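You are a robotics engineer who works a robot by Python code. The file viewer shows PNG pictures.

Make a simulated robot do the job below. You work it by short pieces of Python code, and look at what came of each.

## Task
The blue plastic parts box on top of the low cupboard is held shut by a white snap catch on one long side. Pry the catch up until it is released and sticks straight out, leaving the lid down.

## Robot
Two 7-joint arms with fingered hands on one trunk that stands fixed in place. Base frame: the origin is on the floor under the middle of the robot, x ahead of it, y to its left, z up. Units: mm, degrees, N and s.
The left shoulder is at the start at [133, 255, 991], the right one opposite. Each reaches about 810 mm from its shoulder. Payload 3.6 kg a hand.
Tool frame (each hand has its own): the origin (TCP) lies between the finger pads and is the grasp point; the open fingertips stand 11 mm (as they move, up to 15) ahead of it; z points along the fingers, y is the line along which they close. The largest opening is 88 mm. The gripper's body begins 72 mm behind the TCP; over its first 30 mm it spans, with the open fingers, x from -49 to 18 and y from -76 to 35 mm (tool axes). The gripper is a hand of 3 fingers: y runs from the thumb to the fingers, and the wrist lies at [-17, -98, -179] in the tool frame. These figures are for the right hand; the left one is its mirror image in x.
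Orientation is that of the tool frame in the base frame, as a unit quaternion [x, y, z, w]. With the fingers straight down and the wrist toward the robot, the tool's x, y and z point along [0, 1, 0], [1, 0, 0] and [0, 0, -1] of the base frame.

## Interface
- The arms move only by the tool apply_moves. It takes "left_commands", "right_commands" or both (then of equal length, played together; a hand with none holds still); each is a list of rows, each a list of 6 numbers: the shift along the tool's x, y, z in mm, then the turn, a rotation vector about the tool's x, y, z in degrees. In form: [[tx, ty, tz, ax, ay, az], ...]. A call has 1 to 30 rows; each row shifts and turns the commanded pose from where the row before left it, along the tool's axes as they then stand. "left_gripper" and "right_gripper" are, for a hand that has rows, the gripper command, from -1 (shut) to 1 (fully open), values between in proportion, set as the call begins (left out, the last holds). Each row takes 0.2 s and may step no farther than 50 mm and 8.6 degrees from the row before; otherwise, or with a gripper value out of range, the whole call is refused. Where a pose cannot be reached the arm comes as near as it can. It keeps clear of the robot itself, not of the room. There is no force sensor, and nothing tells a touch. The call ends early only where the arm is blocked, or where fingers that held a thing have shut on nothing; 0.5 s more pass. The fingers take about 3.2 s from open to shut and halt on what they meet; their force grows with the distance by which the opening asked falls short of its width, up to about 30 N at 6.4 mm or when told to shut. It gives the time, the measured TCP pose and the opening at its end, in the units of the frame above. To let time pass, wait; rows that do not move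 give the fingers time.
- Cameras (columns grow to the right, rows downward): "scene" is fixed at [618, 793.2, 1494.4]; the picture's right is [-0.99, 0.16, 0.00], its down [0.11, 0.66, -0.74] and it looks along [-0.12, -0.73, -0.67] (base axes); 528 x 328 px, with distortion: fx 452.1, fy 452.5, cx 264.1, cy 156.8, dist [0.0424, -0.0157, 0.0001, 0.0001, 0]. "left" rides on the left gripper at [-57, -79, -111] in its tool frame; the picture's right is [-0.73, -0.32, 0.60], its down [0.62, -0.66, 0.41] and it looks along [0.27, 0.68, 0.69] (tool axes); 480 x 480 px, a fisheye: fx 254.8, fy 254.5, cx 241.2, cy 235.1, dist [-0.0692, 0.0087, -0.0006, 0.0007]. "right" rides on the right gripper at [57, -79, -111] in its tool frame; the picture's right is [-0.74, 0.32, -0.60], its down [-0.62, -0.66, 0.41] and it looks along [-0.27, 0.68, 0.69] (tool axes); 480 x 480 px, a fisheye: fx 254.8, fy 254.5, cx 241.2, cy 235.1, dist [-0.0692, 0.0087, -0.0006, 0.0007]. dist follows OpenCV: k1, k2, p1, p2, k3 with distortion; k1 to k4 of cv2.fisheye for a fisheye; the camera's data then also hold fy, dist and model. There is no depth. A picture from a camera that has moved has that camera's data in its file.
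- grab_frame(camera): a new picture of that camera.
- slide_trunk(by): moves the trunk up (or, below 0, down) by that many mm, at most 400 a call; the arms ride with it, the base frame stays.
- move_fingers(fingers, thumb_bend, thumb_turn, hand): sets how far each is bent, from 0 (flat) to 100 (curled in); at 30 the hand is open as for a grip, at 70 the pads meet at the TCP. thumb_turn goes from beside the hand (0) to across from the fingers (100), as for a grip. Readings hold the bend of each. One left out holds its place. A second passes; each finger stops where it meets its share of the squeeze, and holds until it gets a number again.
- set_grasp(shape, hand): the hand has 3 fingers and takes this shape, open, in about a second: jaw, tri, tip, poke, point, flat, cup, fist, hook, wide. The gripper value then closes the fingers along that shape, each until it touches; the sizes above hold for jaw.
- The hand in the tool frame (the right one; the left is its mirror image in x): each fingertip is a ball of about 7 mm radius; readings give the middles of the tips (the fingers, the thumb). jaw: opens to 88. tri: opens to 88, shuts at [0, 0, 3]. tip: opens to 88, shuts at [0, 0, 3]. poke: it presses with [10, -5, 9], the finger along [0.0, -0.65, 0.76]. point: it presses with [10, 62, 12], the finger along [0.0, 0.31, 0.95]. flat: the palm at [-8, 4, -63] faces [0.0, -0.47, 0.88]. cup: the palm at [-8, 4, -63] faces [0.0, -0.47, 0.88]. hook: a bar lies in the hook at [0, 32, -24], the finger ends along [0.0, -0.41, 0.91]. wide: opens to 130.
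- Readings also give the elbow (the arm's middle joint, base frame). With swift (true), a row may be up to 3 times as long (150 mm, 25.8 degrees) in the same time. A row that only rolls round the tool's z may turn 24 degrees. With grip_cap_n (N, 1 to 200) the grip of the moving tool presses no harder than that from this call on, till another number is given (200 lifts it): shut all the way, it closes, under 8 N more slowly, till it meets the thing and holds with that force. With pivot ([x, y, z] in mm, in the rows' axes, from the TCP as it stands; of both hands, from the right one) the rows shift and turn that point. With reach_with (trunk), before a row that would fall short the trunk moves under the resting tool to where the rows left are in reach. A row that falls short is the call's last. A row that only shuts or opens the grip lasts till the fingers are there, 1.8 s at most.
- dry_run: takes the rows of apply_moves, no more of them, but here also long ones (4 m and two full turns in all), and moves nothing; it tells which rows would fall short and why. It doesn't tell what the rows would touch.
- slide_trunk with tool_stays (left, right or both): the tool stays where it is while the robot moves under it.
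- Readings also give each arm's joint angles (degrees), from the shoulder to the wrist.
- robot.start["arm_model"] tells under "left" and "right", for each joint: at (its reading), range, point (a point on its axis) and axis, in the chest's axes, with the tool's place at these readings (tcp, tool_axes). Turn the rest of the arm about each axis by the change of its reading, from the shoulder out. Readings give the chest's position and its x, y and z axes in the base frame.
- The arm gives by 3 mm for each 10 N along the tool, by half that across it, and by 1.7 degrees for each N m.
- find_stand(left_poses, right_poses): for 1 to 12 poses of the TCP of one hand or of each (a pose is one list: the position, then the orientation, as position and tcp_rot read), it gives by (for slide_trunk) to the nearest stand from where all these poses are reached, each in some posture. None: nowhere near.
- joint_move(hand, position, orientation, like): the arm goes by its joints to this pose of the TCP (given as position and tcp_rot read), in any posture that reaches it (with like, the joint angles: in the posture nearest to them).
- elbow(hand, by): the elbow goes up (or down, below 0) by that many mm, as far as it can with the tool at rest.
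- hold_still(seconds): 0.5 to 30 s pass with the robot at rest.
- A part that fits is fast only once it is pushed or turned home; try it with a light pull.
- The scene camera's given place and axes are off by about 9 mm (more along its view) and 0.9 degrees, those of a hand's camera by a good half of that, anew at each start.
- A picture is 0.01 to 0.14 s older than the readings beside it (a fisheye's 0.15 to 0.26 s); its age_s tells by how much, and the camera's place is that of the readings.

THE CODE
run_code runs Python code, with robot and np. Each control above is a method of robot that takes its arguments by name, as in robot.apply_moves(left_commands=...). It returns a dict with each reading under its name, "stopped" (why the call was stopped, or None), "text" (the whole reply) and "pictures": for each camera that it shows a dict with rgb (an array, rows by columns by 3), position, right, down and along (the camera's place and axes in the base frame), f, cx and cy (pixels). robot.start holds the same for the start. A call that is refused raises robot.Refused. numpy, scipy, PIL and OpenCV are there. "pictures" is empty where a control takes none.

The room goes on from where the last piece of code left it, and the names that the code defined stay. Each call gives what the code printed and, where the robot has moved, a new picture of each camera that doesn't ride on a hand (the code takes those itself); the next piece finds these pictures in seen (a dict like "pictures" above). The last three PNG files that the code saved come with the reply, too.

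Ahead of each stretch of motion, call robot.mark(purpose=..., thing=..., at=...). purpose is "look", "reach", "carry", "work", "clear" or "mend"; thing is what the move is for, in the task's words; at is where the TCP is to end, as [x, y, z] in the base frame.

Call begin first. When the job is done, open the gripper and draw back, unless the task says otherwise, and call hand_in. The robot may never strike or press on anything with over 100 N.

Request:
begin()

```text
The code runs in /workdir/runs/start0.
clock: 0.0
left_position: [379.1, 443.6, 1041.7]
left_tcp_rot: [0.707, 0.707, -0.002, -0.001]
left_finger_gap: 87.7
left_shape: jaw
left_bend: [30.0, 30.0, 97.0]
left_fingertips: [[-10.4, 50.9, 3.1], [10.8, 51.1, 3.1], [0.0, -50.9, 1.3]]
left_joint angles: [26.6, 84.3, 51.5, 122.4, 98.7, -112.6, 30.4]
left_elbow: [153.6, 565.9, 985.4]
right_position: [473.8, 14.3, 1069.9]
right_tcp_rot: [0.707, 0.707, -0.001, 0.0]
right_finger_gap: 88.0
right_shape: jaw
right_bend: [30.0, 30.0, 97.0]
right_fingertips: [[9.4, 51.0, 2.8], [-10.0, 50.8, 2.1], [0.1, -50.4, 0.6]]
right_joint angles: [138.0, 9.2, -71.4, 99.3, -93.5, 108.3, -91.4]
right_elbow: [394.9, -275.7, 1159.6]
trunk travel left (down, up): [-138.0, 619.0]
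chest position: [116.5, 1.4, 994.9]
chest axes: [[0.9544, -0.0002, -0.2987], [-0.0002, 1.0, -0.0013], [0.2987, 0.0013, 0.9544]]
at 0 s; pictures: scene
```

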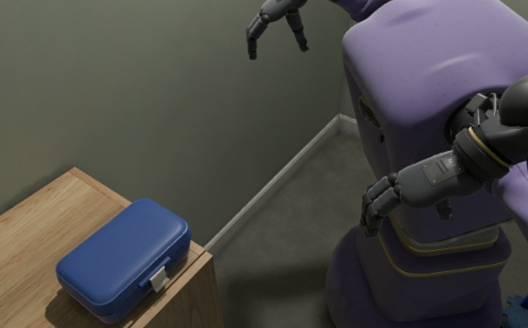

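```python
from PIL import Image
import cv2
print(robot.start.keys())
print(robot.start['arm_model'])
P={}
for c in ['scene','left','right']:
    r=robot.grab_frame(camera=c)
    p=r['pictures'][c]; P[c]=p
    print(c,{k:v for k,v in p.items() if k!='rgb'})
im=Image.fromarray(P['scene']['rgb']).crop((40,170,250,328)).resize((1260,948),Image.LANCZOS); im.save('s.png')
Image.fromarray(P['left']['rgb']).resize((960,960),Image.LANCZOS).save('l.png')
Image.fromarray(P['right']['rgb']).resize((960,960),Image.LANCZOS).save('r.png')
```

```text
dict_keys(['stopped', 'text', 'clock', 'left_position', 'left_tcp_rot', 'left_finger_gap', 'left_shape', 'left_bend', 'left_fingertips', 'left_joint angles', 'left_elbow', 'right_position', 'right_tcp_rot', 'right_finger_gap', 'right_shape', 'right_bend', 'right_fingertips', 'right_joint angles', 'right_elbow', 'trunk travel left (down, up)', 'chest position', 'chest axes', 'pictures', 'arm_model'])
{'left': {'at': [26.61, 84.28, 51.49, 122.44, 98.7, -112.64, 30.44], 'range': [[-66.0, 170.0], [-23.0, 147.0], [-147.0, 147.0], [2.0, 144.0], [-164.0, 164.0], [-115.0, 115.0], [-172.0, 172.0]], 'point': [[15.8, 185.3, 0.3], [15.8, 253.3, 0.4], [20.0, 346.4, -7.8], [35.7, 566.0, 1.5], [53.6, 548.5, 94.9], [82.7, 456.6, 265.4], [127.5, 456.7, 233.5]], 'axis': [[0.0004, -1.0, -0.0013], [0.8923, -0.0002, 0.4514], [-0.0446, -0.9951, 0.0877], [0.9779, -0.0615, -0.1996], [-0.1483, 0.469, -0.8707], [-0.2934, -0.8616, -0.4141], [-0.8146, -0.0014, 0.58]], 'slides': [False, False, False, False, False, False, False], 'tcp': [229.9, 440.2, 124.2], 'tool_axes': [[-0.0006, 1.0, 0.0016], [0.9535, 0.0001, 0.3015], [0.3015, 0.0017, -0.9535]]}, 'right': {'at': [138.02, 9.17, -71.41, 99.33, -93.51, 108.28, -91.41], 'range': [[-66.0, 170.0], [-23.0, 147.0], [-147.0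, 147.0], [2.0, 144.0], [-164.0, 164.0], [-115.0, 115.0], [-172.0, 172.0]], 'point': [[16.0, -187.9, -0.1], [16.0, -255.9, -0.2], [77.6, -270.9, 68.7], [217.2, -278.6, 239.0], [213.1, -191.3, 280.4], [165.6, -5.5, 320.0], [210.4, -5.4, 288.1]], 'axis': [[0.0004, -1.0, -0.0013], [0.746, 0.0012, -0.666], [0.6576, -0.16, 0.7362], [-0.7407, -0.3158, 0.5929], [-0.2424, 0.9488, 0.2025], [-0.58, 0.0256, -0.8142], [0.8145, 0.0013, -0.5801]], 'slides': [False, False, False, False, False, False, False], 'tcp': [312.8, 11.5, 178.9], 'tool_axes': [[-0.0005, 1.0, 0.0016], [0.9535, 0.0, 0.3014], [0.3014, 0.0016, -0.9535]]}}
scene {'position': array([ 618. ,  793.2, 1494.4]), 'right': array([-0.9871,  0.1604,  0.    ]), 'down': array([ 0.1077,  0.6633, -0.7406]), 'along': array([-0.1188, -0.731 , -0.6719]), 'f': 452.1, 'cx': 264.1, 'cy': 156.8, 'fy': 452.5, 'dist': array([ 0.0424, -0.0157,  0.0001,  0.0001,  0.    ]), 'model': 'radial', 'age_s': 0.091}
left {'position': array([ 299.1,  385.7, 1150. ]), 'right': array([-0.3207, -0.7349, -0.5975]), 'down': array([-0.6654,  0.6238, -0.4101]), 'along': array([ 0.6742,  0.2661, -0.689 ]), 'f': 254.8, 'cx': 241.2, 'cy': 235.1, 'fy': 254.5, 'dist': array([-0.0692,  0.0087, -0.0006,  0.0007]), 'model': 'fisheye', 'age_s': 0.217}
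right {'position': array([ 393.7,   72.6, 1182.8]), 'right': array([ 0.3203, -0.7339,  0.599 ]), 'down': array([-0.6658, -0.6242, -0.4088]), 'along': array([ 0.6739, -0.2679, -0.6885]), 'f': 254.8, 'cx': 241.2, 'cy': 235.1, 'fy': 254.5, 'dist': array([-0.0692,  0.0087, -0.0006,  0.0007]), 'model': 'fisheye', 'age_s': 0.195}
at 0 s; pictures: s.png, l.png, r.png
```

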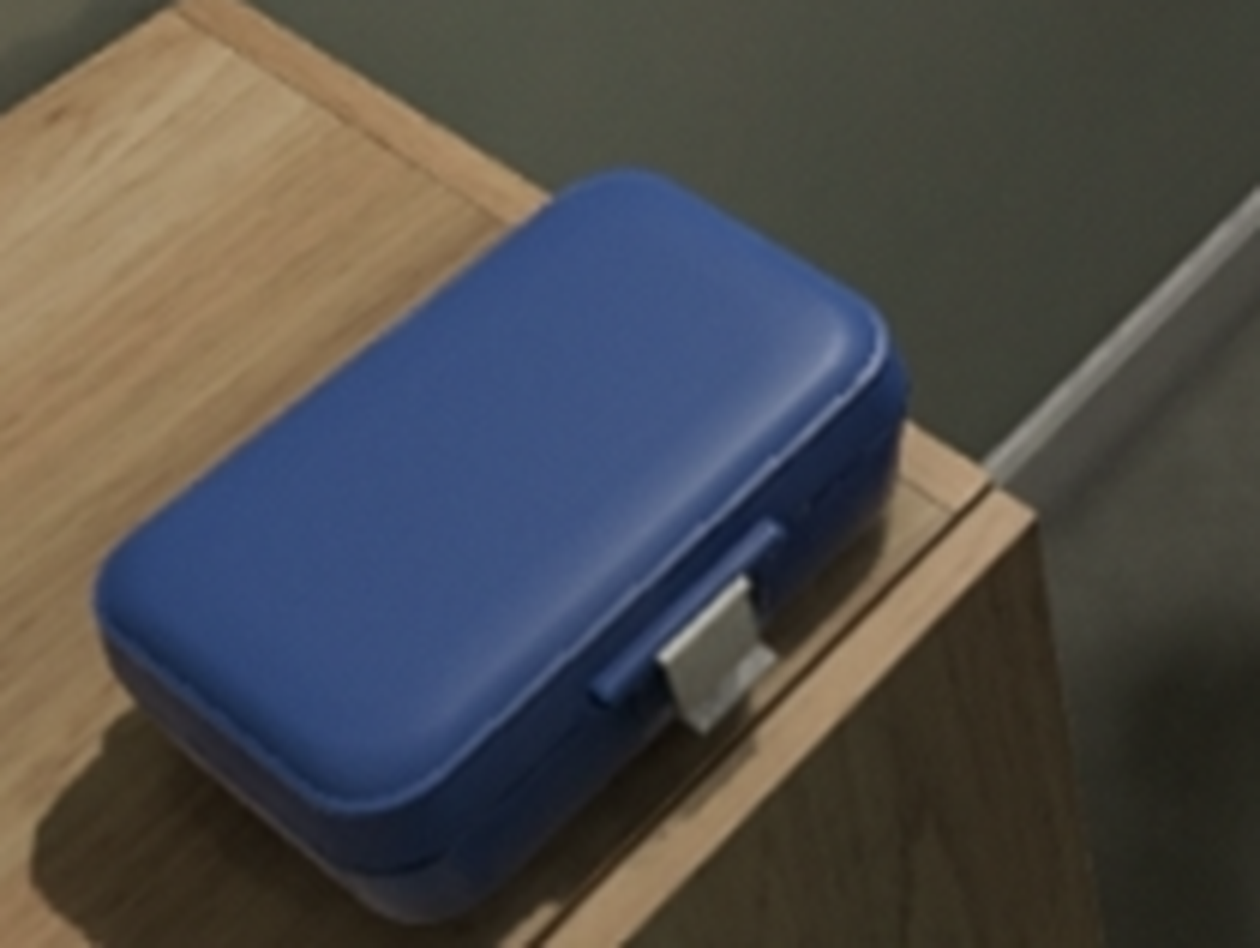

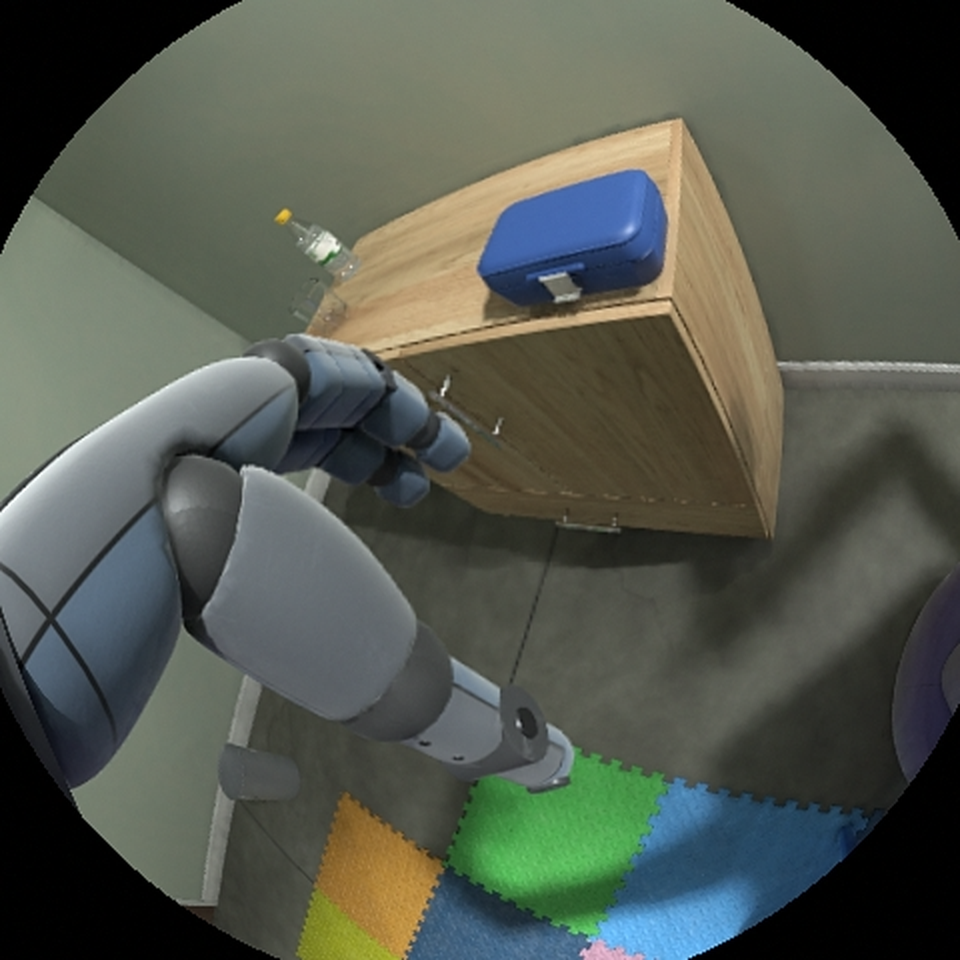

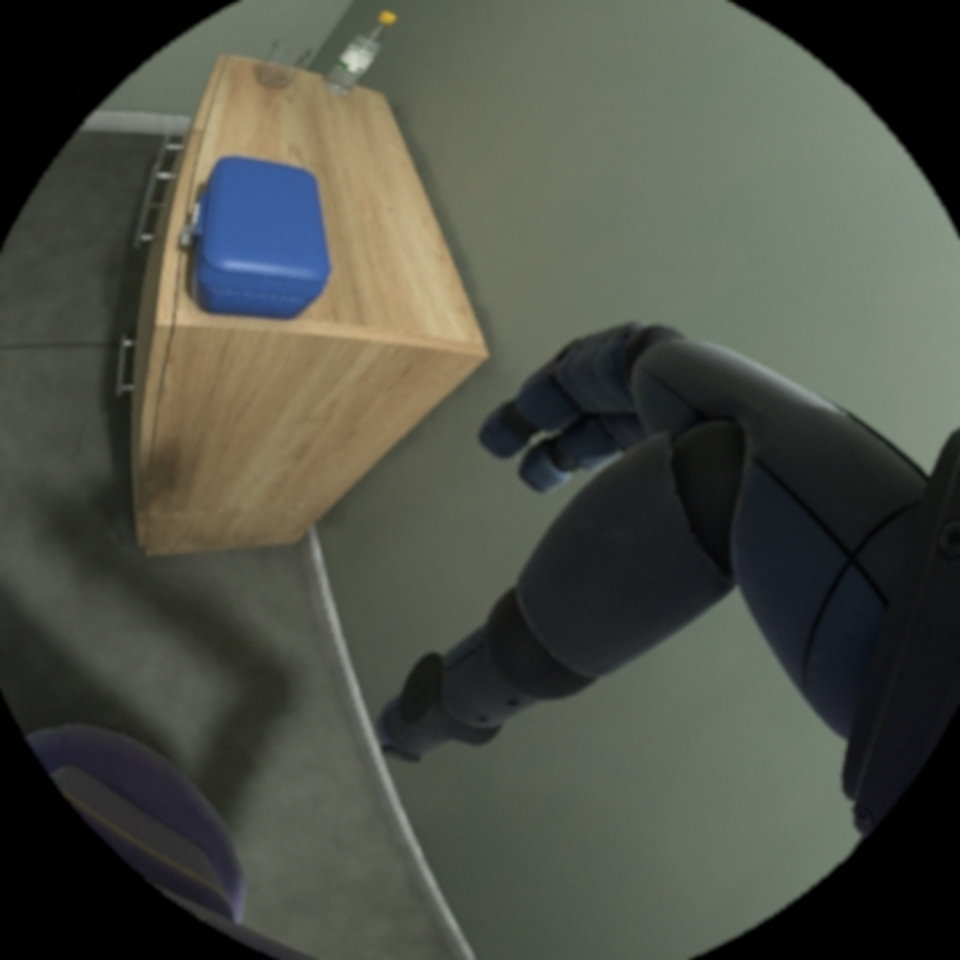

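```python
from scipy.spatial.transform import Rotation as Rot
from PIL import ImageDraw
def Kof(p): return np.array([[p['f'],0,p['cx']],[0,p['fy'],p['cy']],[0,0,1.]])
def Rof(p): return np.array([p['right'],p['down'],p['along']])
def ray(p,uv):
    pt=np.array(uv,float).reshape(1,1,2)
    if p['model']=='fisheye': n=cv2.fisheye.undistortPoints(pt,Kof(p),np.array(p['dist'],float))[0,0]
    else: n=cv2.undistortPoints(pt,Kof(p),np.array(p['dist'],float))[0,0]
    d=Rof(p).T@np.array([n[0],n[1],1.]); return np.array(p['position'],float),d/np.linalg.norm(d)
def proj(p,X):
    X=np.atleast_2d(np.array(X,float)); c=(X-p['position'])@Rof(p).T
    if p['model']=='fisheye':
        r=np.hypot(c[:,0],c[:,1]); th=np.arctan2(r,c[:,2]); k=p['dist']
        td=th*(1+k[0]*th**2+k[1]*th**4+k[2]*th**6+k[3]*th**8)
        return np.c_[p['f']*td*c[:,0]/r+p['cx'],p['fy']*td*c[:,1]/r+p['cy']]
    return cv2.projectPoints(c.reshape(-1,1,3),np.zeros(3),np.zeros(3),Kof(p),np.array(p['dist'],float))[0].reshape(-1,2)
def tri(obs):
    A=np.zeros((3,3));b=np.zeros(3);rs=[]
    for p,uv in obs:
        o,d=ray(p,uv);M=np.eye(3)-np.outer(d,d);A+=M;b+=M@o;rs.append((o,M))
    X=np.linalg.solve(A,b); return X,[round(float(np.linalg.norm(M@(X-o))),1) for o,M in rs]
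def onz(p,uv,z):
    o,d=ray(p,uv); return o+d*(z-o[2])/d[2]
def grab(c,n=4):
    ims=[]
    for i in range(n):
        p=robot.grab_frame(camera=c)['pictures'][c]; ims.append(p['rgb'].astype(float))
    p=dict(p); p['rgb']=np.clip(np.mean(ims,0)+.5,0,255).astype(np.uint8); return p
def crop(p,box,s,fn=None,pts=None,gamma=1.0,grid=10):
    a=(255*(p['rgb']/255.)**gamma).astype(np.uint8)
    im=Image.fromarray(a).crop(box).resize(((box[2]-box[0])*s,(box[3]-box[1])*s),Image.BICUBIC)
    d=ImageDraw.Draw(im)
    for u in range((box[0]//grid+1)*grid,box[2],grid):
        x=(u-box[0]+.5)*s; d.line([x,0,x,8],fill='yellow'); d.text((x+2,8),str(u),fill='yellow')
    for v in range((box[1]//grid+1)*grid,box[3],grid):
        y=(v-box[1]+.5)*s; d.line([0,y,8,y],fill='yellow'); d.text((10,y-5),str(v),fill='yellow')
    if pts is not None:
        for u,v in proj(p,pts):
            x=(u-box[0]+.5)*s;y=(v-box[1]+.5)*s; d.ellipse([x-2,y-2,x+2,y+2],fill='red')
    if fn: im.save(fn)
    return im
np.set_printoptions(precision=1,suppress=True)
P0={c:grab(c,6) for c in ['scene','left','right']}
crop(P0['scene'],(120,230,230,320),10,'s.png',gamma=.8)
crop(P0['left'],(230,75,350,170),10,'l.png',gamma=.8)
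crop(P0['right'],(70,70,180,175),10,'r.png',gamma=.8)
```

```text
at 0 s; pictures: s.png, l.png, r.png
```

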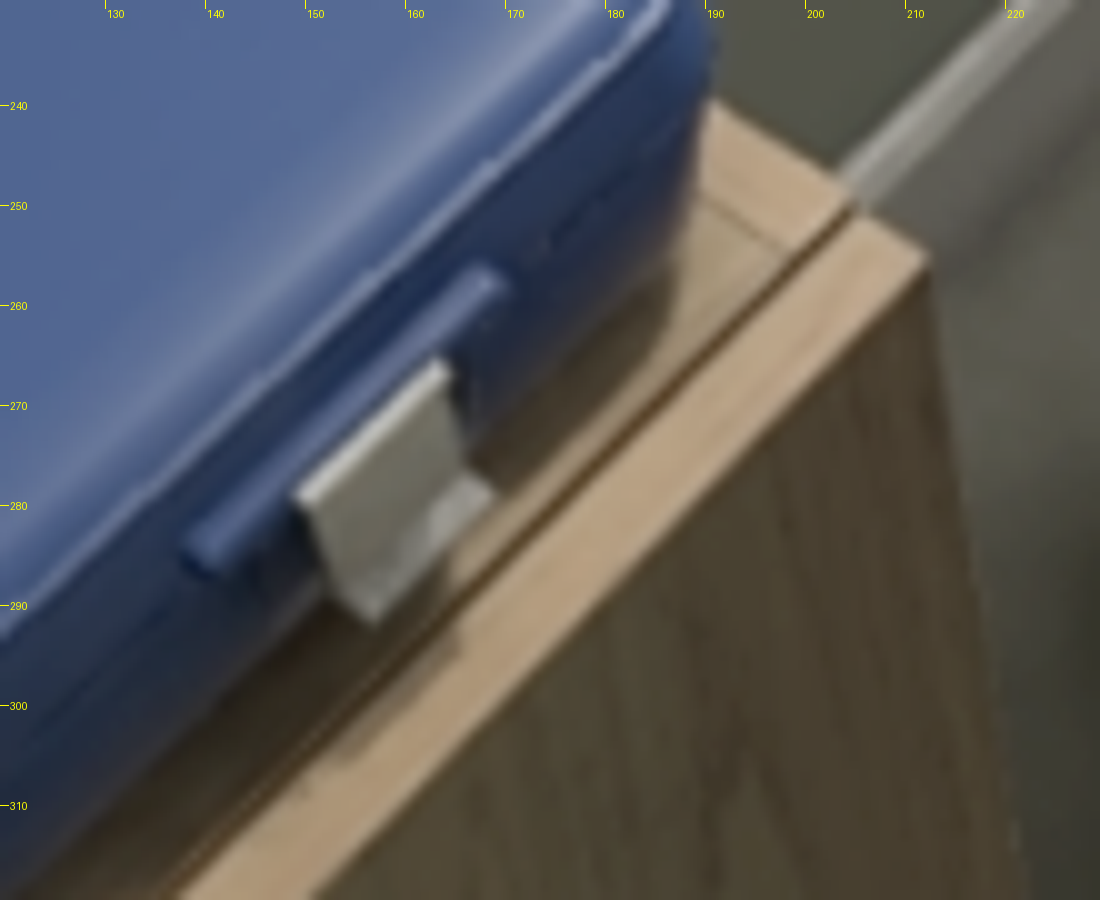

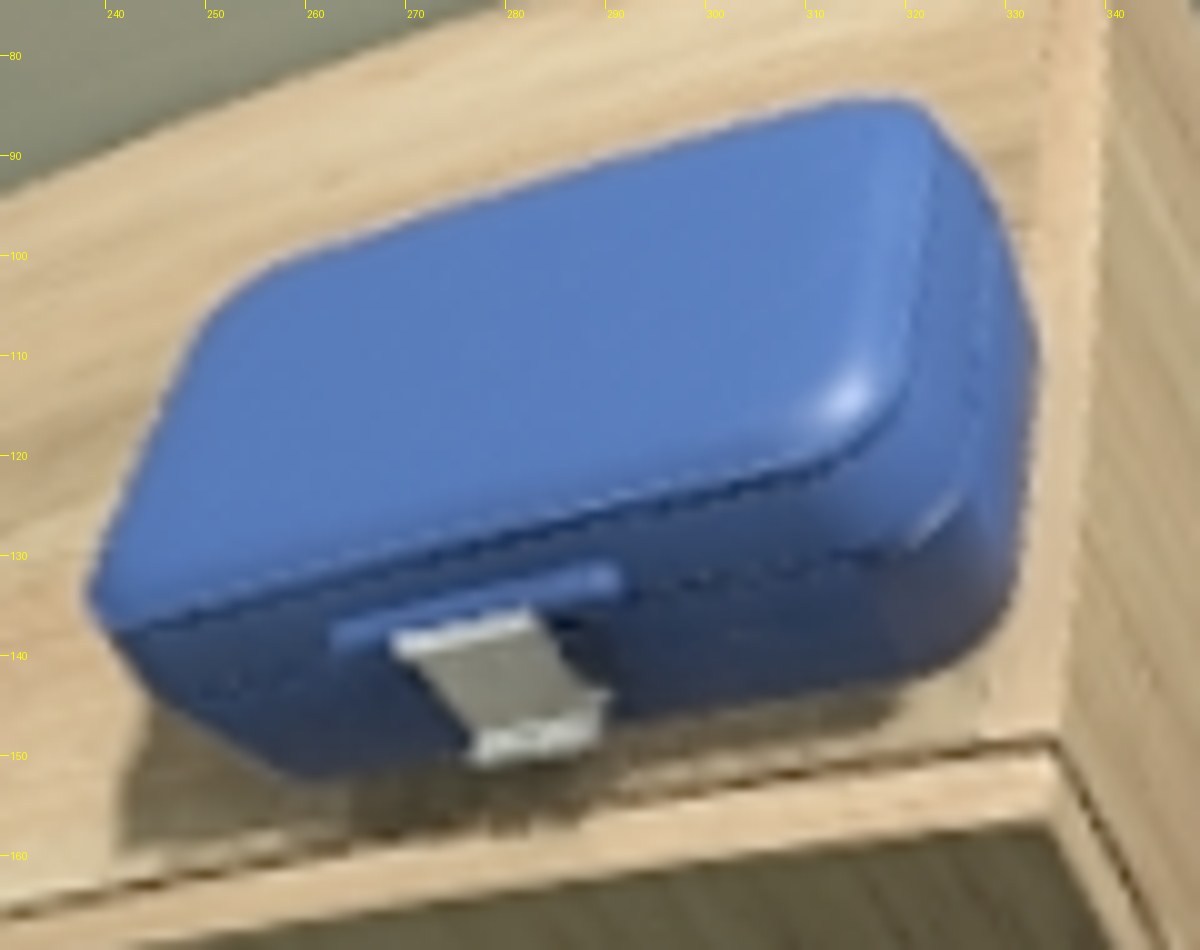

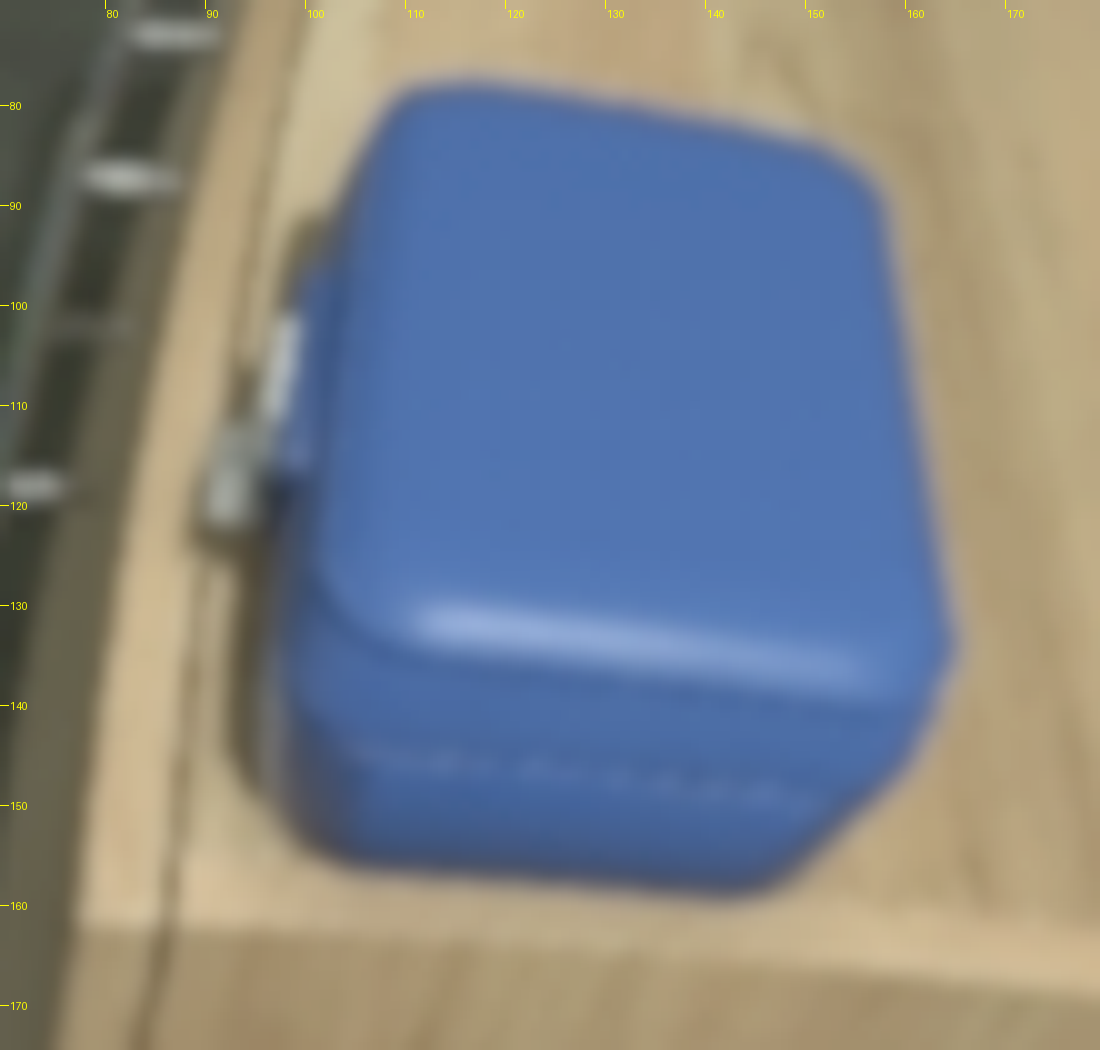

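```python
S,L,R=P0['scene'],P0['left'],P0['right']
obs={
'door corner':[(S,(212.5,255.3)),(L,(334.5,156.3)),(R,(77,162))],
'carc corner':[(S,(204.7,249.7)),(L,(335.3,148)),(R,(86.7,162.5))],
'back corner':[(S,(75,166.5)),(L,(340.7,59)),(R,(244.3,177))],
'catch topL':[(S,(149,279)),(L,(268.7,138.7)),(R,(98.3,101))],
'catch topR':[(S,(164,266)),(L,(282.5,136)),(R,(96.7,111.5))],
'lip L':[(S,(156.7,291.7)),(L,(277,150.5))],
'lip R':[(S,(169,279)),(L,(289.5,148)),(R,(90,122.5))],
'bar L':[(S,(139,285)),(L,(262.7,138))],
'bar R':[(S,(169,257)),(L,(291.3,132)),(R,(98.5,117))],
}
for k,o in obs.items(): print(k,*tri(o), tri(o[:2]))
crop(S,(30,150,240,328),6,'s.png',gamma=.8)
crop(L,(130,40,410,290),4,'l.png',gamma=.8,grid=20)
crop(R,(40,0,260,290),4,'r.png',gamma=.8,grid=20)
```

```text
door corner [635.5 281.8 800.3] [6.5, 5.1, 1.6] (array([634.1, 283.3, 802. ]), [5.7, 5.7])
carc corner [649.3 266.9 801.3] [7.2, 5.6, 1.9] (array([647.4, 269.2, 803.9]), [6.2, 6.2])
back corner [918.4  -6.7 807.5] [11.8, 5.4, 6.6] (array([913.1,  -0.2, 809.1]), [8.3, 8.3])
catch topL [738.9 353.1 857.5] [6.0, 4.8, 2.1] (array([736.7, 355.2, 860.2]), [5.1, 5.1])
catch topR [716.  329.7 855.2] [6.7, 5.7, 2.5] (array([713.5, 332.4, 858.7]), [5.8, 5.8])
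lip L [729.9 358.9 828. ] [5.8, 5.8] (array([729.9, 358.9, 828. ]), [5.8, 5.8])
lip R [711.8 334.8 823.6] [6.6, 6.1, 1.9] (array([710. , 336.9, 826.8]), [6.1, 6.1])
bar L [752.2 363.3 860.8] [5.7, 5.7] (array([752.2, 363.3, 860.8]), [5.7, 5.7])
bar R [707.2 312.6 855.5] [6.9, 5.9, 1.7] (array([705.5, 314.5, 857.8]), [6.2, 6.2])
at 0 s; pictures: s.png, l.png, r.png
```

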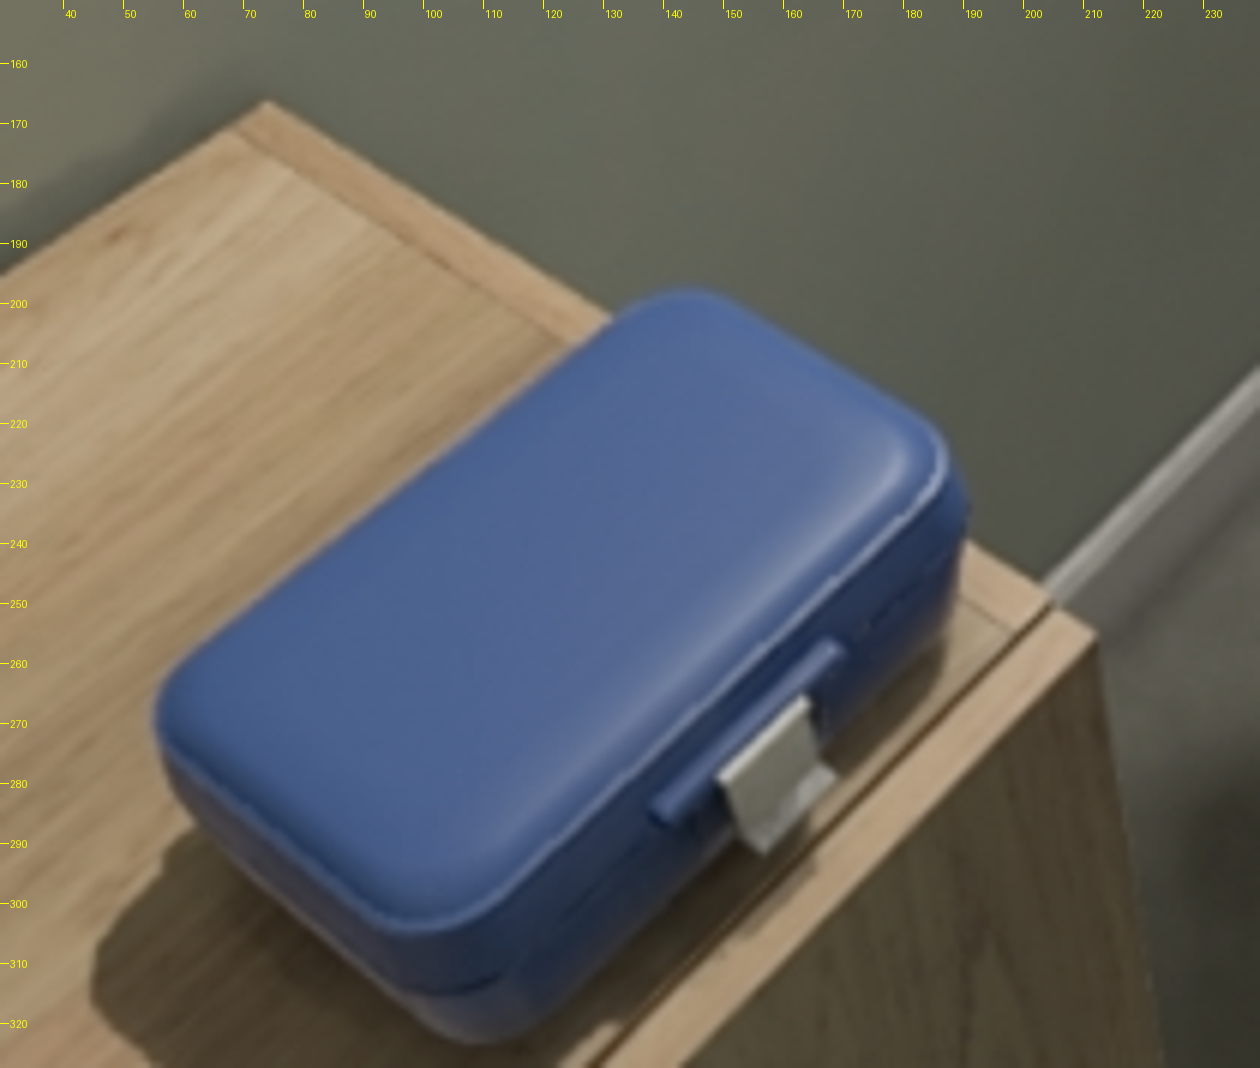

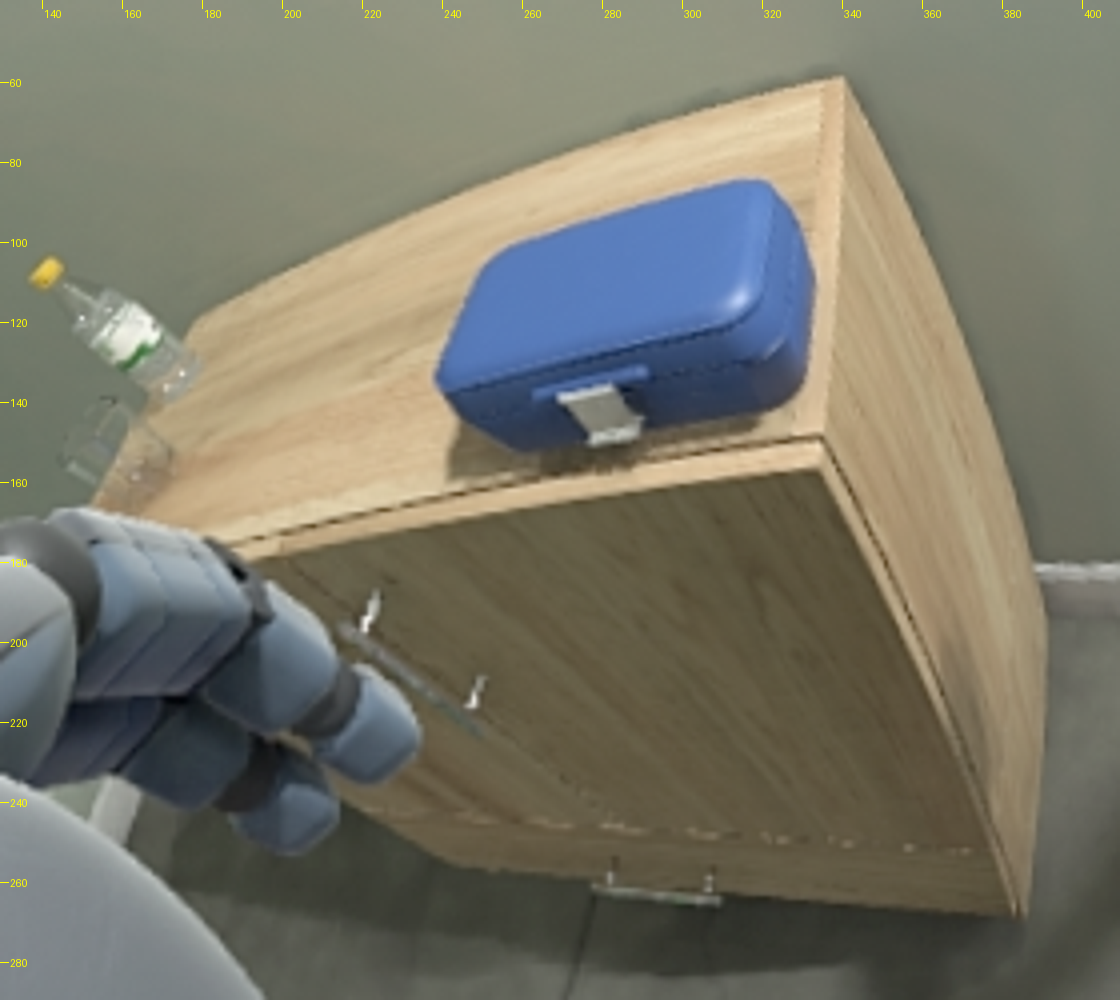

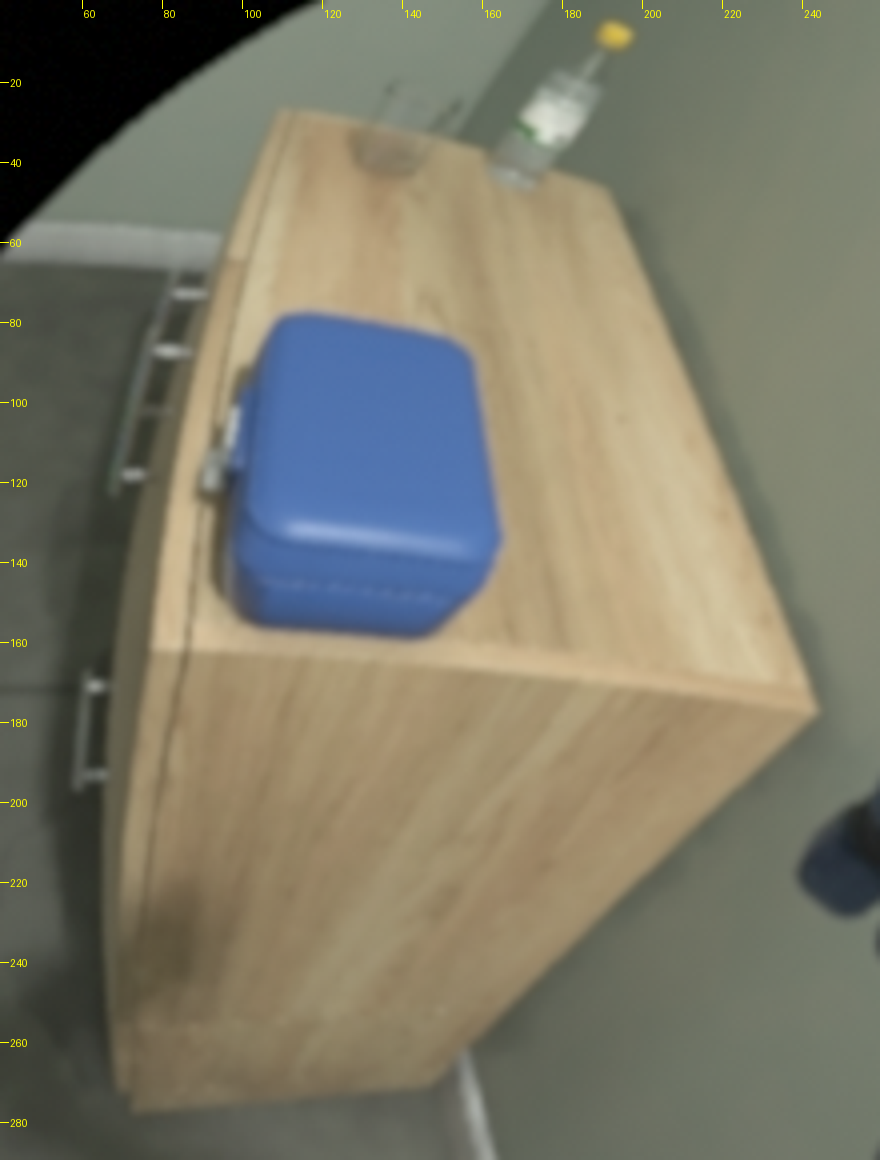

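```python
st=robot.start
def pose(r,h): return np.array(r[h+'_position'],float),Rot.from_quat(r[h+'_tcp_rot'])
def tips(r,h):
    p,Rm=pose(r,h); return p+Rm.apply(np.array(r[h+'_fingertips']))
tl,tr=tips(st,'left'),tips(st,'right')
a=crop(S,(230,0,330,80),8,pts=tr,gamma=.6); b=crop(S,(345,165,475,255),8,pts=tl,gamma=.6)
im=Image.new('RGB',(1040,1360)); im.paste(a,(0,0)); im.paste(b,(0,640)); im.save('s.png')
crop(L,(130,160,330,420),5,'l.png',pts=tl,gamma=.8)
crop(R,(160,150,360,410),5,'r.png',pts=tr,gamma=.6)
print(proj(S,tr),proj(S,tl),proj(L,tl),proj(R,tr))
```

```text
[[247.6  49.3]
 [246.3  44. ]
 [298.8  41.7]] [[362.  217.1]
 [367.2 229.9]
 [440.1 212.7]] [[226.6 218.4]
 [205.6 237. ]
 [269.  361.8]] [[253.2 221.9]
 [272.7 238.5]
 [209.8 360.8]]
at 0 s; pictures: s.png, l.png, r.png
```

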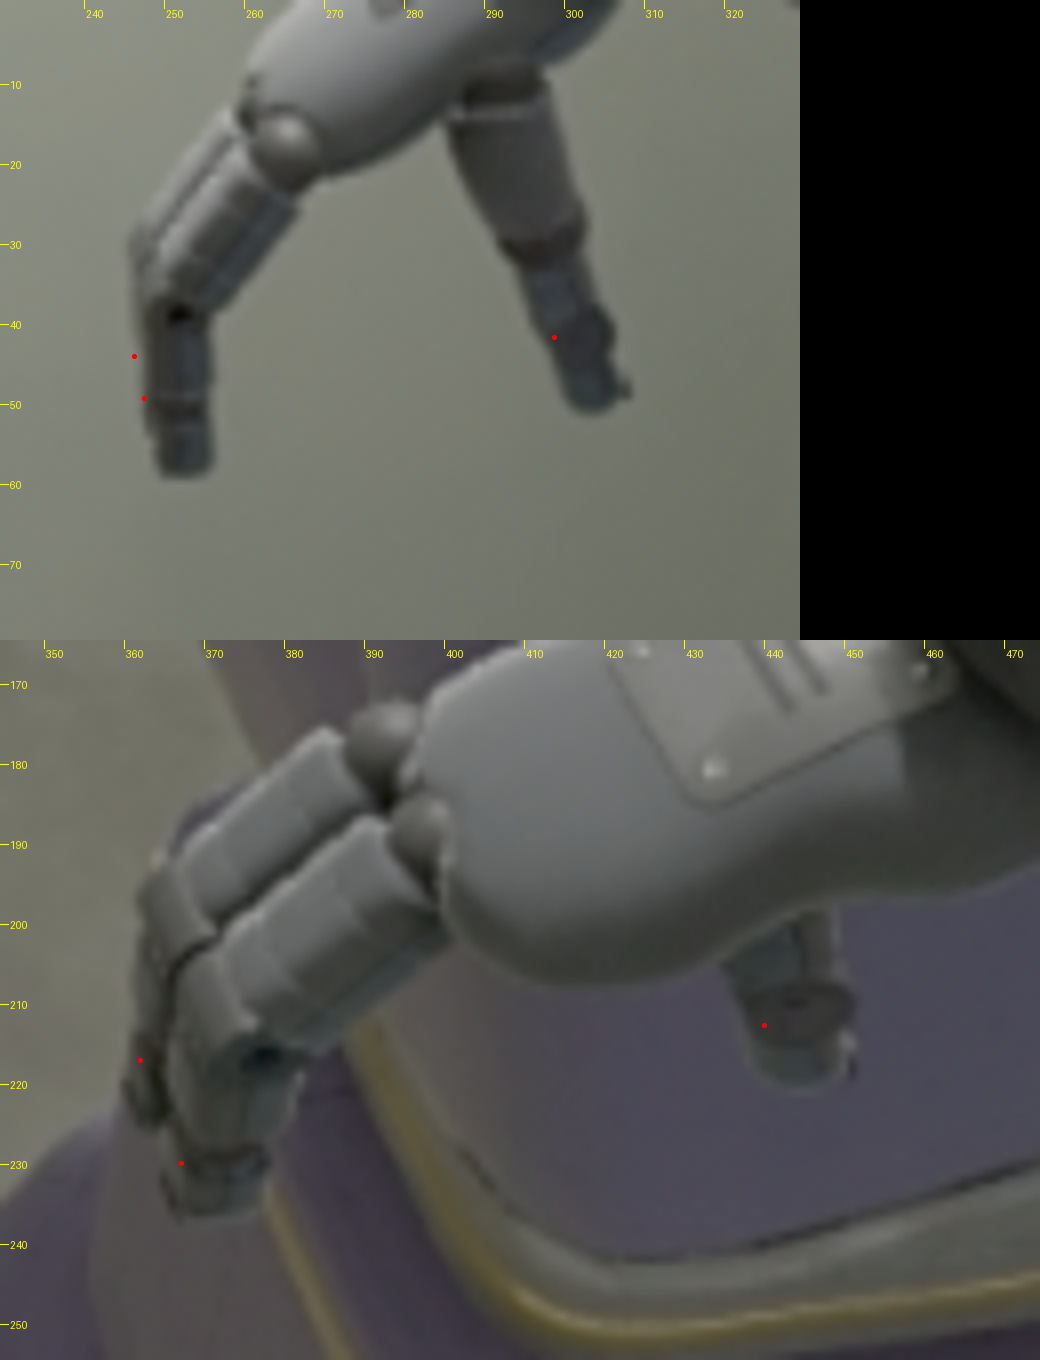

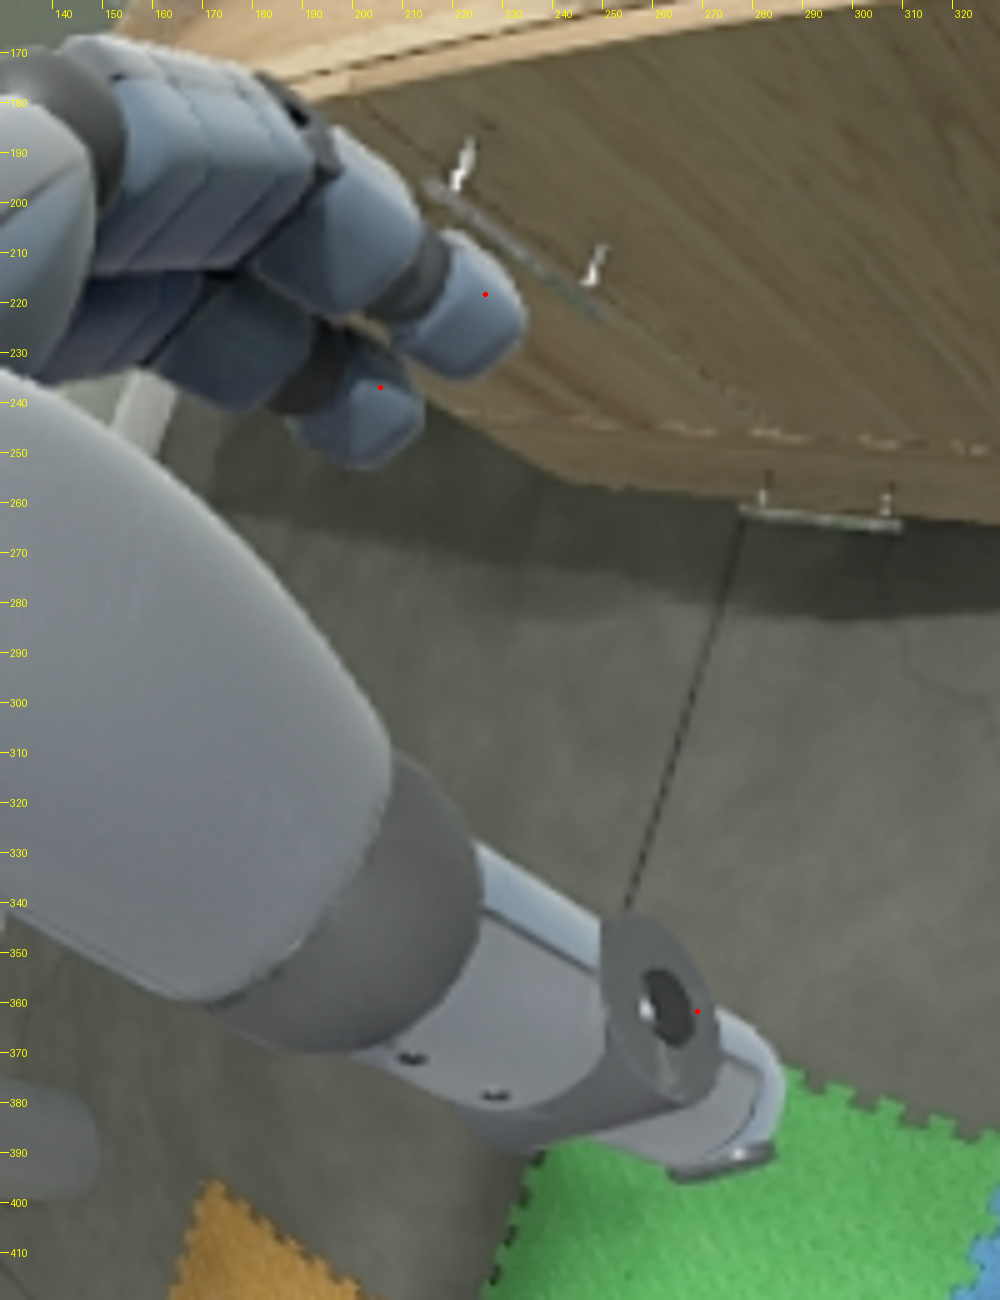

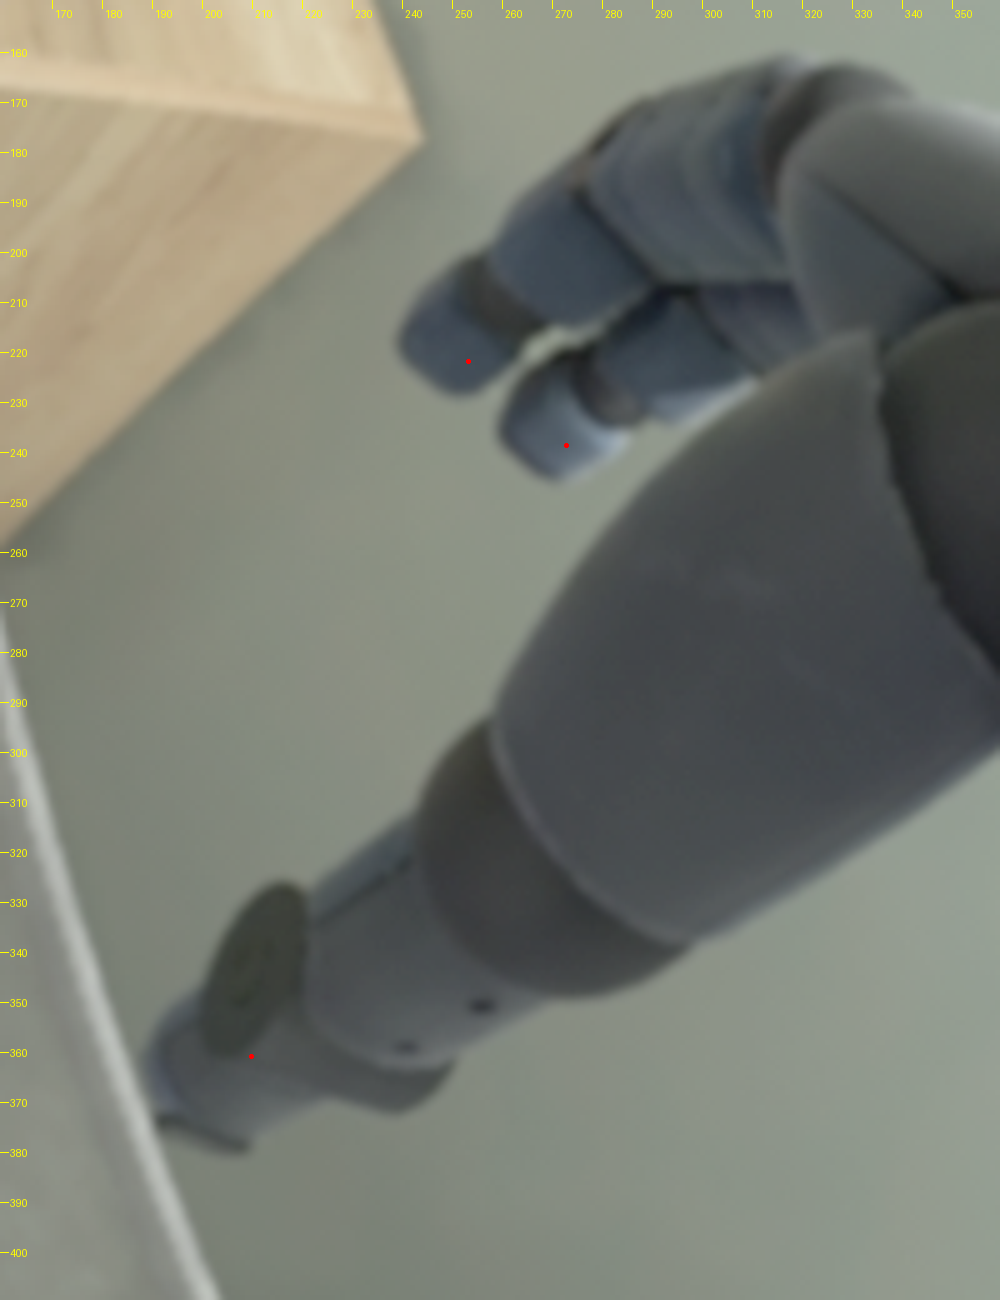

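```python
from scipy.optimize import least_squares
def adj(p,e):
    q=dict(p); M=Rof(p)
    u,_,vt=np.linalg.svd(M); M=u@vt
    q['position']=np.array(p['position'])+M.T@e[:3]
    M2=Rot.from_rotvec(np.radians(e[3:6])).as_matrix().T@M
    q['right'],q['down'],q['along']=M2; return q
nm={id(S):0,id(L):1,id(R):2}
obs['back corner'][0]=(S,(74,166))
obs['cap']=[(L,(141,107.3)),(R,(193,8))]
obs['foot']=[(L,(386,268.5)),(R,(72.5,277.3))]
obs['footb']=[(L,(391,196)),(R,(147,270.5))]
del obs['footb']
obs['h1']=[(L,(306.8,264)),(R,(59,193.3))]
obs['h2']=[(L,(282,262)),(R,(60.7,171))]
obs['split']=[(L,(198.3,178.7)),(R,(96,64))]
keys=list(obs)
known=[(0,tr[0],(252.5,55.5),.7),(0,tr[2],(303.3,47.7),.7),(0,tl[2],(444.3,215),1),(0,tl[1],(371.3,232),1.5),
(1,tl[0],(223.5,222.5),2),(1,tl[1],(203,241),2),(1,tl[2],(271,375.5),3),
(2,tr[0],(250.5,216),2),(2,tr[1],(270,233.5),2),(2,tr[2],(203,361),3)]
def res(x):
    E=x[:18].reshape(3,6); X=x[18:].reshape(-1,3); C=[adj(p,e) for p,e in zip((S,L,R),E)]
    r=[E[0]/[5,5,9,.55,.55,.55],E[1]/[3,3,5,.3,.3,.3],E[2]/[3,3,5,.3,.3,.3]]
    for k,Xk in zip(keys,X):
        for p,uv in obs[k]: r.append((proj(C[nm[id(p)]],Xk)[0]-uv)/.7)
    for c,Xk,uv,s in known: r.append((proj(C[c],Xk)[0]-uv)/s)
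    D=dict(zip(keys,X))
    r.append([(D['carc corner'][2]-D['back corner'][2]),(D['door corner'][2]-D['split'][2]),D['foot'][2]/2,*(D['foot'][:2]-D['carc corner'][:2]),
       D['bar L'][2]-D['bar R'][2],D['lip L'][2]-D['lip R'][2],D['catch topL'][2]-D['catch topR'][2]])
    return np.concatenate(r)
x0=np.r_[np.zeros(18),np.concatenate([tri(obs[k])[0] for k in keys])]
sol=least_squares(res,x0,loss='soft_l1'); E=sol.x[:18].reshape(3,6); D=dict(zip(keys,sol.x[18:].reshape(-1,3)))
print(np.round(E,2).tolist()); print(res(sol.x))
for k in keys: print(k,D[k])
for a,b in [('door corner','split'),('back corner','carc corner'),('bar R','bar L'),('catch topR','catch topL')]:
    d=D[b]-D[a]; print(a,b,np.degrees(np.arctan2(d[1],d[0])),np.linalg.norm(d))
Sa,La,Ra=[adj(p,e) for p,e in zip((S,L,R),E)]
```

```text
[[-2.92, 0.39, -11.48, 0.56, -0.48, 0.22], [0.53, -2.83, 8.31, -0.1, 0.23, 0.3], [2.1, 2.59, 3.91, -0.03, 0.17, 0.47]]
[-0.6  0.1 -1.3  1.  -0.9  0.4  0.2 -0.9  1.7 -0.3  0.8  1.   0.7  0.9
  0.8 -0.1  0.6  1.6  0.3  0.3 -0.1 -0.2  0.2  0.2  0.1 -0.1  0.1  0.
  0.  -0.3 -0.1  0.3 -0.6 -1.  -0.4  1.5 -0.1  0.5  0.4 -0.2 -0.   0.3
 -0.  -0.3  0.2 -0.  -0.3 -1.  -0.2  0.   0.3  0.4  0.1 -0.3  0.2  0.5
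  0.3 -0.8 -0.3  0.1  0.6  0.4  0.2 -0.5 -0.2  0.3  0.2 -0.4  0.1  0.1
  0.1 -0.2 -0.1  0.6  1.1 -0.  -0.2 -0.2 -0.1  0.2 -0.  -0.  -0.   0.
 -0.3 -0.3 -0.2  0.2  0.3 -0.2 -0.2 -0.3 -0.5  0.4  0.4  0.3  0.3 -0.5
 -0.4 -0.  -0.6 -0.4 -0.5  0.9 -0.1  0.6  0.6 -0.3 -0.1  0.1  0.1 -0.
  0.   0.4  0.2  0.5]
door corner [643.2 277.4 796.6]
carc corner [657.  262.4 797.8]
back corner [937.8 -21.2 798. ]
catch topL [748.9 348.9 852.4]
catch topR [724.7 325.8 851.9]
lip L [741.7 352.8 819.9]
lip R [720.7 330.8 819.6]
bar L [764.8 356.9 852.2]
bar R [716.1 308.4 851.8]
cap [1339.3  580.4 1008. ]
foot [657.  262.4   0.2]
h1 [845.3 537.8 191.2]
h2 [936.9 630.5 185.8]
split [927.8 560.5 796.5]
door corner split 44.86008126225492 401.4754743757668
back corner carc corner 134.721595110561 399.1108857711389
bar R bar L 44.863222329194045 68.76341264169754
catch topR catch topL 43.65408406132383 33.40767980965754
at 0 s; pictures: none, as the robot has not moved
```

```python
yaw=np.radians(44.8); T=np.array([np.cos(yaw),np.sin(yaw),0]); N=np.array([-np.sin(yaw),np.cos(yaw),0]); Z=np.array([0,0,1.])
O=np.array([736.8,337.3,798.]); B=np.array([T,N,Z]).T
W=lambda l: O+np.array(l,float)@B.T
Lc=lambda w:(np.array(w)-O)@B
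for k in keys: print(k,Lc(D[k]))
def bluehull(p,box):
    s=6; a=np.array(Image.fromarray(p['rgb']).crop(box).resize(((box[2]-box[0])*s,(box[3]-box[1])*s),Image.BICUBIC)).astype(float)
    m=((a[...,2]-a[...,0])>6).astype(np.uint8)
    cs,_=cv2.findContours(m,cv2.RETR_EXTERNAL,cv2.CHAIN_APPROX_NONE); c=max(cs,key=cv2.contourArea)[:,0]
    return (c+.5)/s-.5+box[:2]
H=[bluehull(S,(40,185,200,328)),bluehull(L,(230,75,345,160)),bluehull(R,(92,70,175,170))]
ang=np.radians(np.arange(0,360,5)); U=np.c_[np.cos(ang),np.sin(ang)]
def boxpts(q):
    t0,n0,yw,a,b,h,rc,re,tb,tt=q
    out=[]
    rings=[(0,tb+3),(4,tb),(48,0)]+[(h-re+re*np.sin(f),tt+re*(1-np.cos(f))) for f in np.linspace(0,np.pi/2,6)]
    for z,ins in rings:
        for sx,sy in [(1,1),(-1,1),(-1,-1),(1,-1)]:
            for f in np.linspace(0,np.pi/2,9):
                out.append([sx*(a-rc+(rc-ins)*np.cos(f)),sy*(b-rc+(rc-ins)*np.sin(f)),z])
    return W(Rot.from_euler('z',yw,degrees=True).apply(out)+[t0,n0,0])
def rb(q):
    X=boxpts(q); return np.concatenate([(proj(c,X)@U.T).max(0)-(h@U.T).max(0) for c,h in zip((Sa,La,Ra),H)])
sb=least_squares(rb,[0,-75,0,105,65,80,25,8,2,2],loss='soft_l1',f_scale=.5); print(sb.x,np.std(rb(sb.x)))
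crop(Sa,(40,185,220,328),6,'s.png',pts=boxpts(sb.x),gamma=.7)
crop(La,(230,75,350,170),10,'l.png',pts=boxpts(sb.x),gamma=.7)
print(W([sb.x[0],sb.x[1],sb.x[5]]))
```

```text
door corner [-108.7   23.4   -1.4]
carc corner [-109.4    3.1   -0.2]
back corner [-110. -396.   -0.]
catch topL [16.7 -0.3 54.4]
catch topR [-16.7   0.4  53.9]
lip L [14.4  7.6 21.9]
lip R [-16.    6.7  21.6]
bar L [33.7 -5.9 54.2]
bar R [-35.1  -5.9  53.8]
cap [ 598.8 -252.1  210. ]
foot [-109.4    3.1 -797.8]
h1 [ 218.2   65.8 -606.8]
h2 [ 348.6   67.  -612.2]
split [292.8  23.9  -1.5]
[ -1.2 -76.    0.5 106.8  70.8  72.   32.9   4.2  13.2   2.8] 0.7004475348664172
[789.5 282.5 870. ]
at 0 s; pictures: s.png, l.png
```

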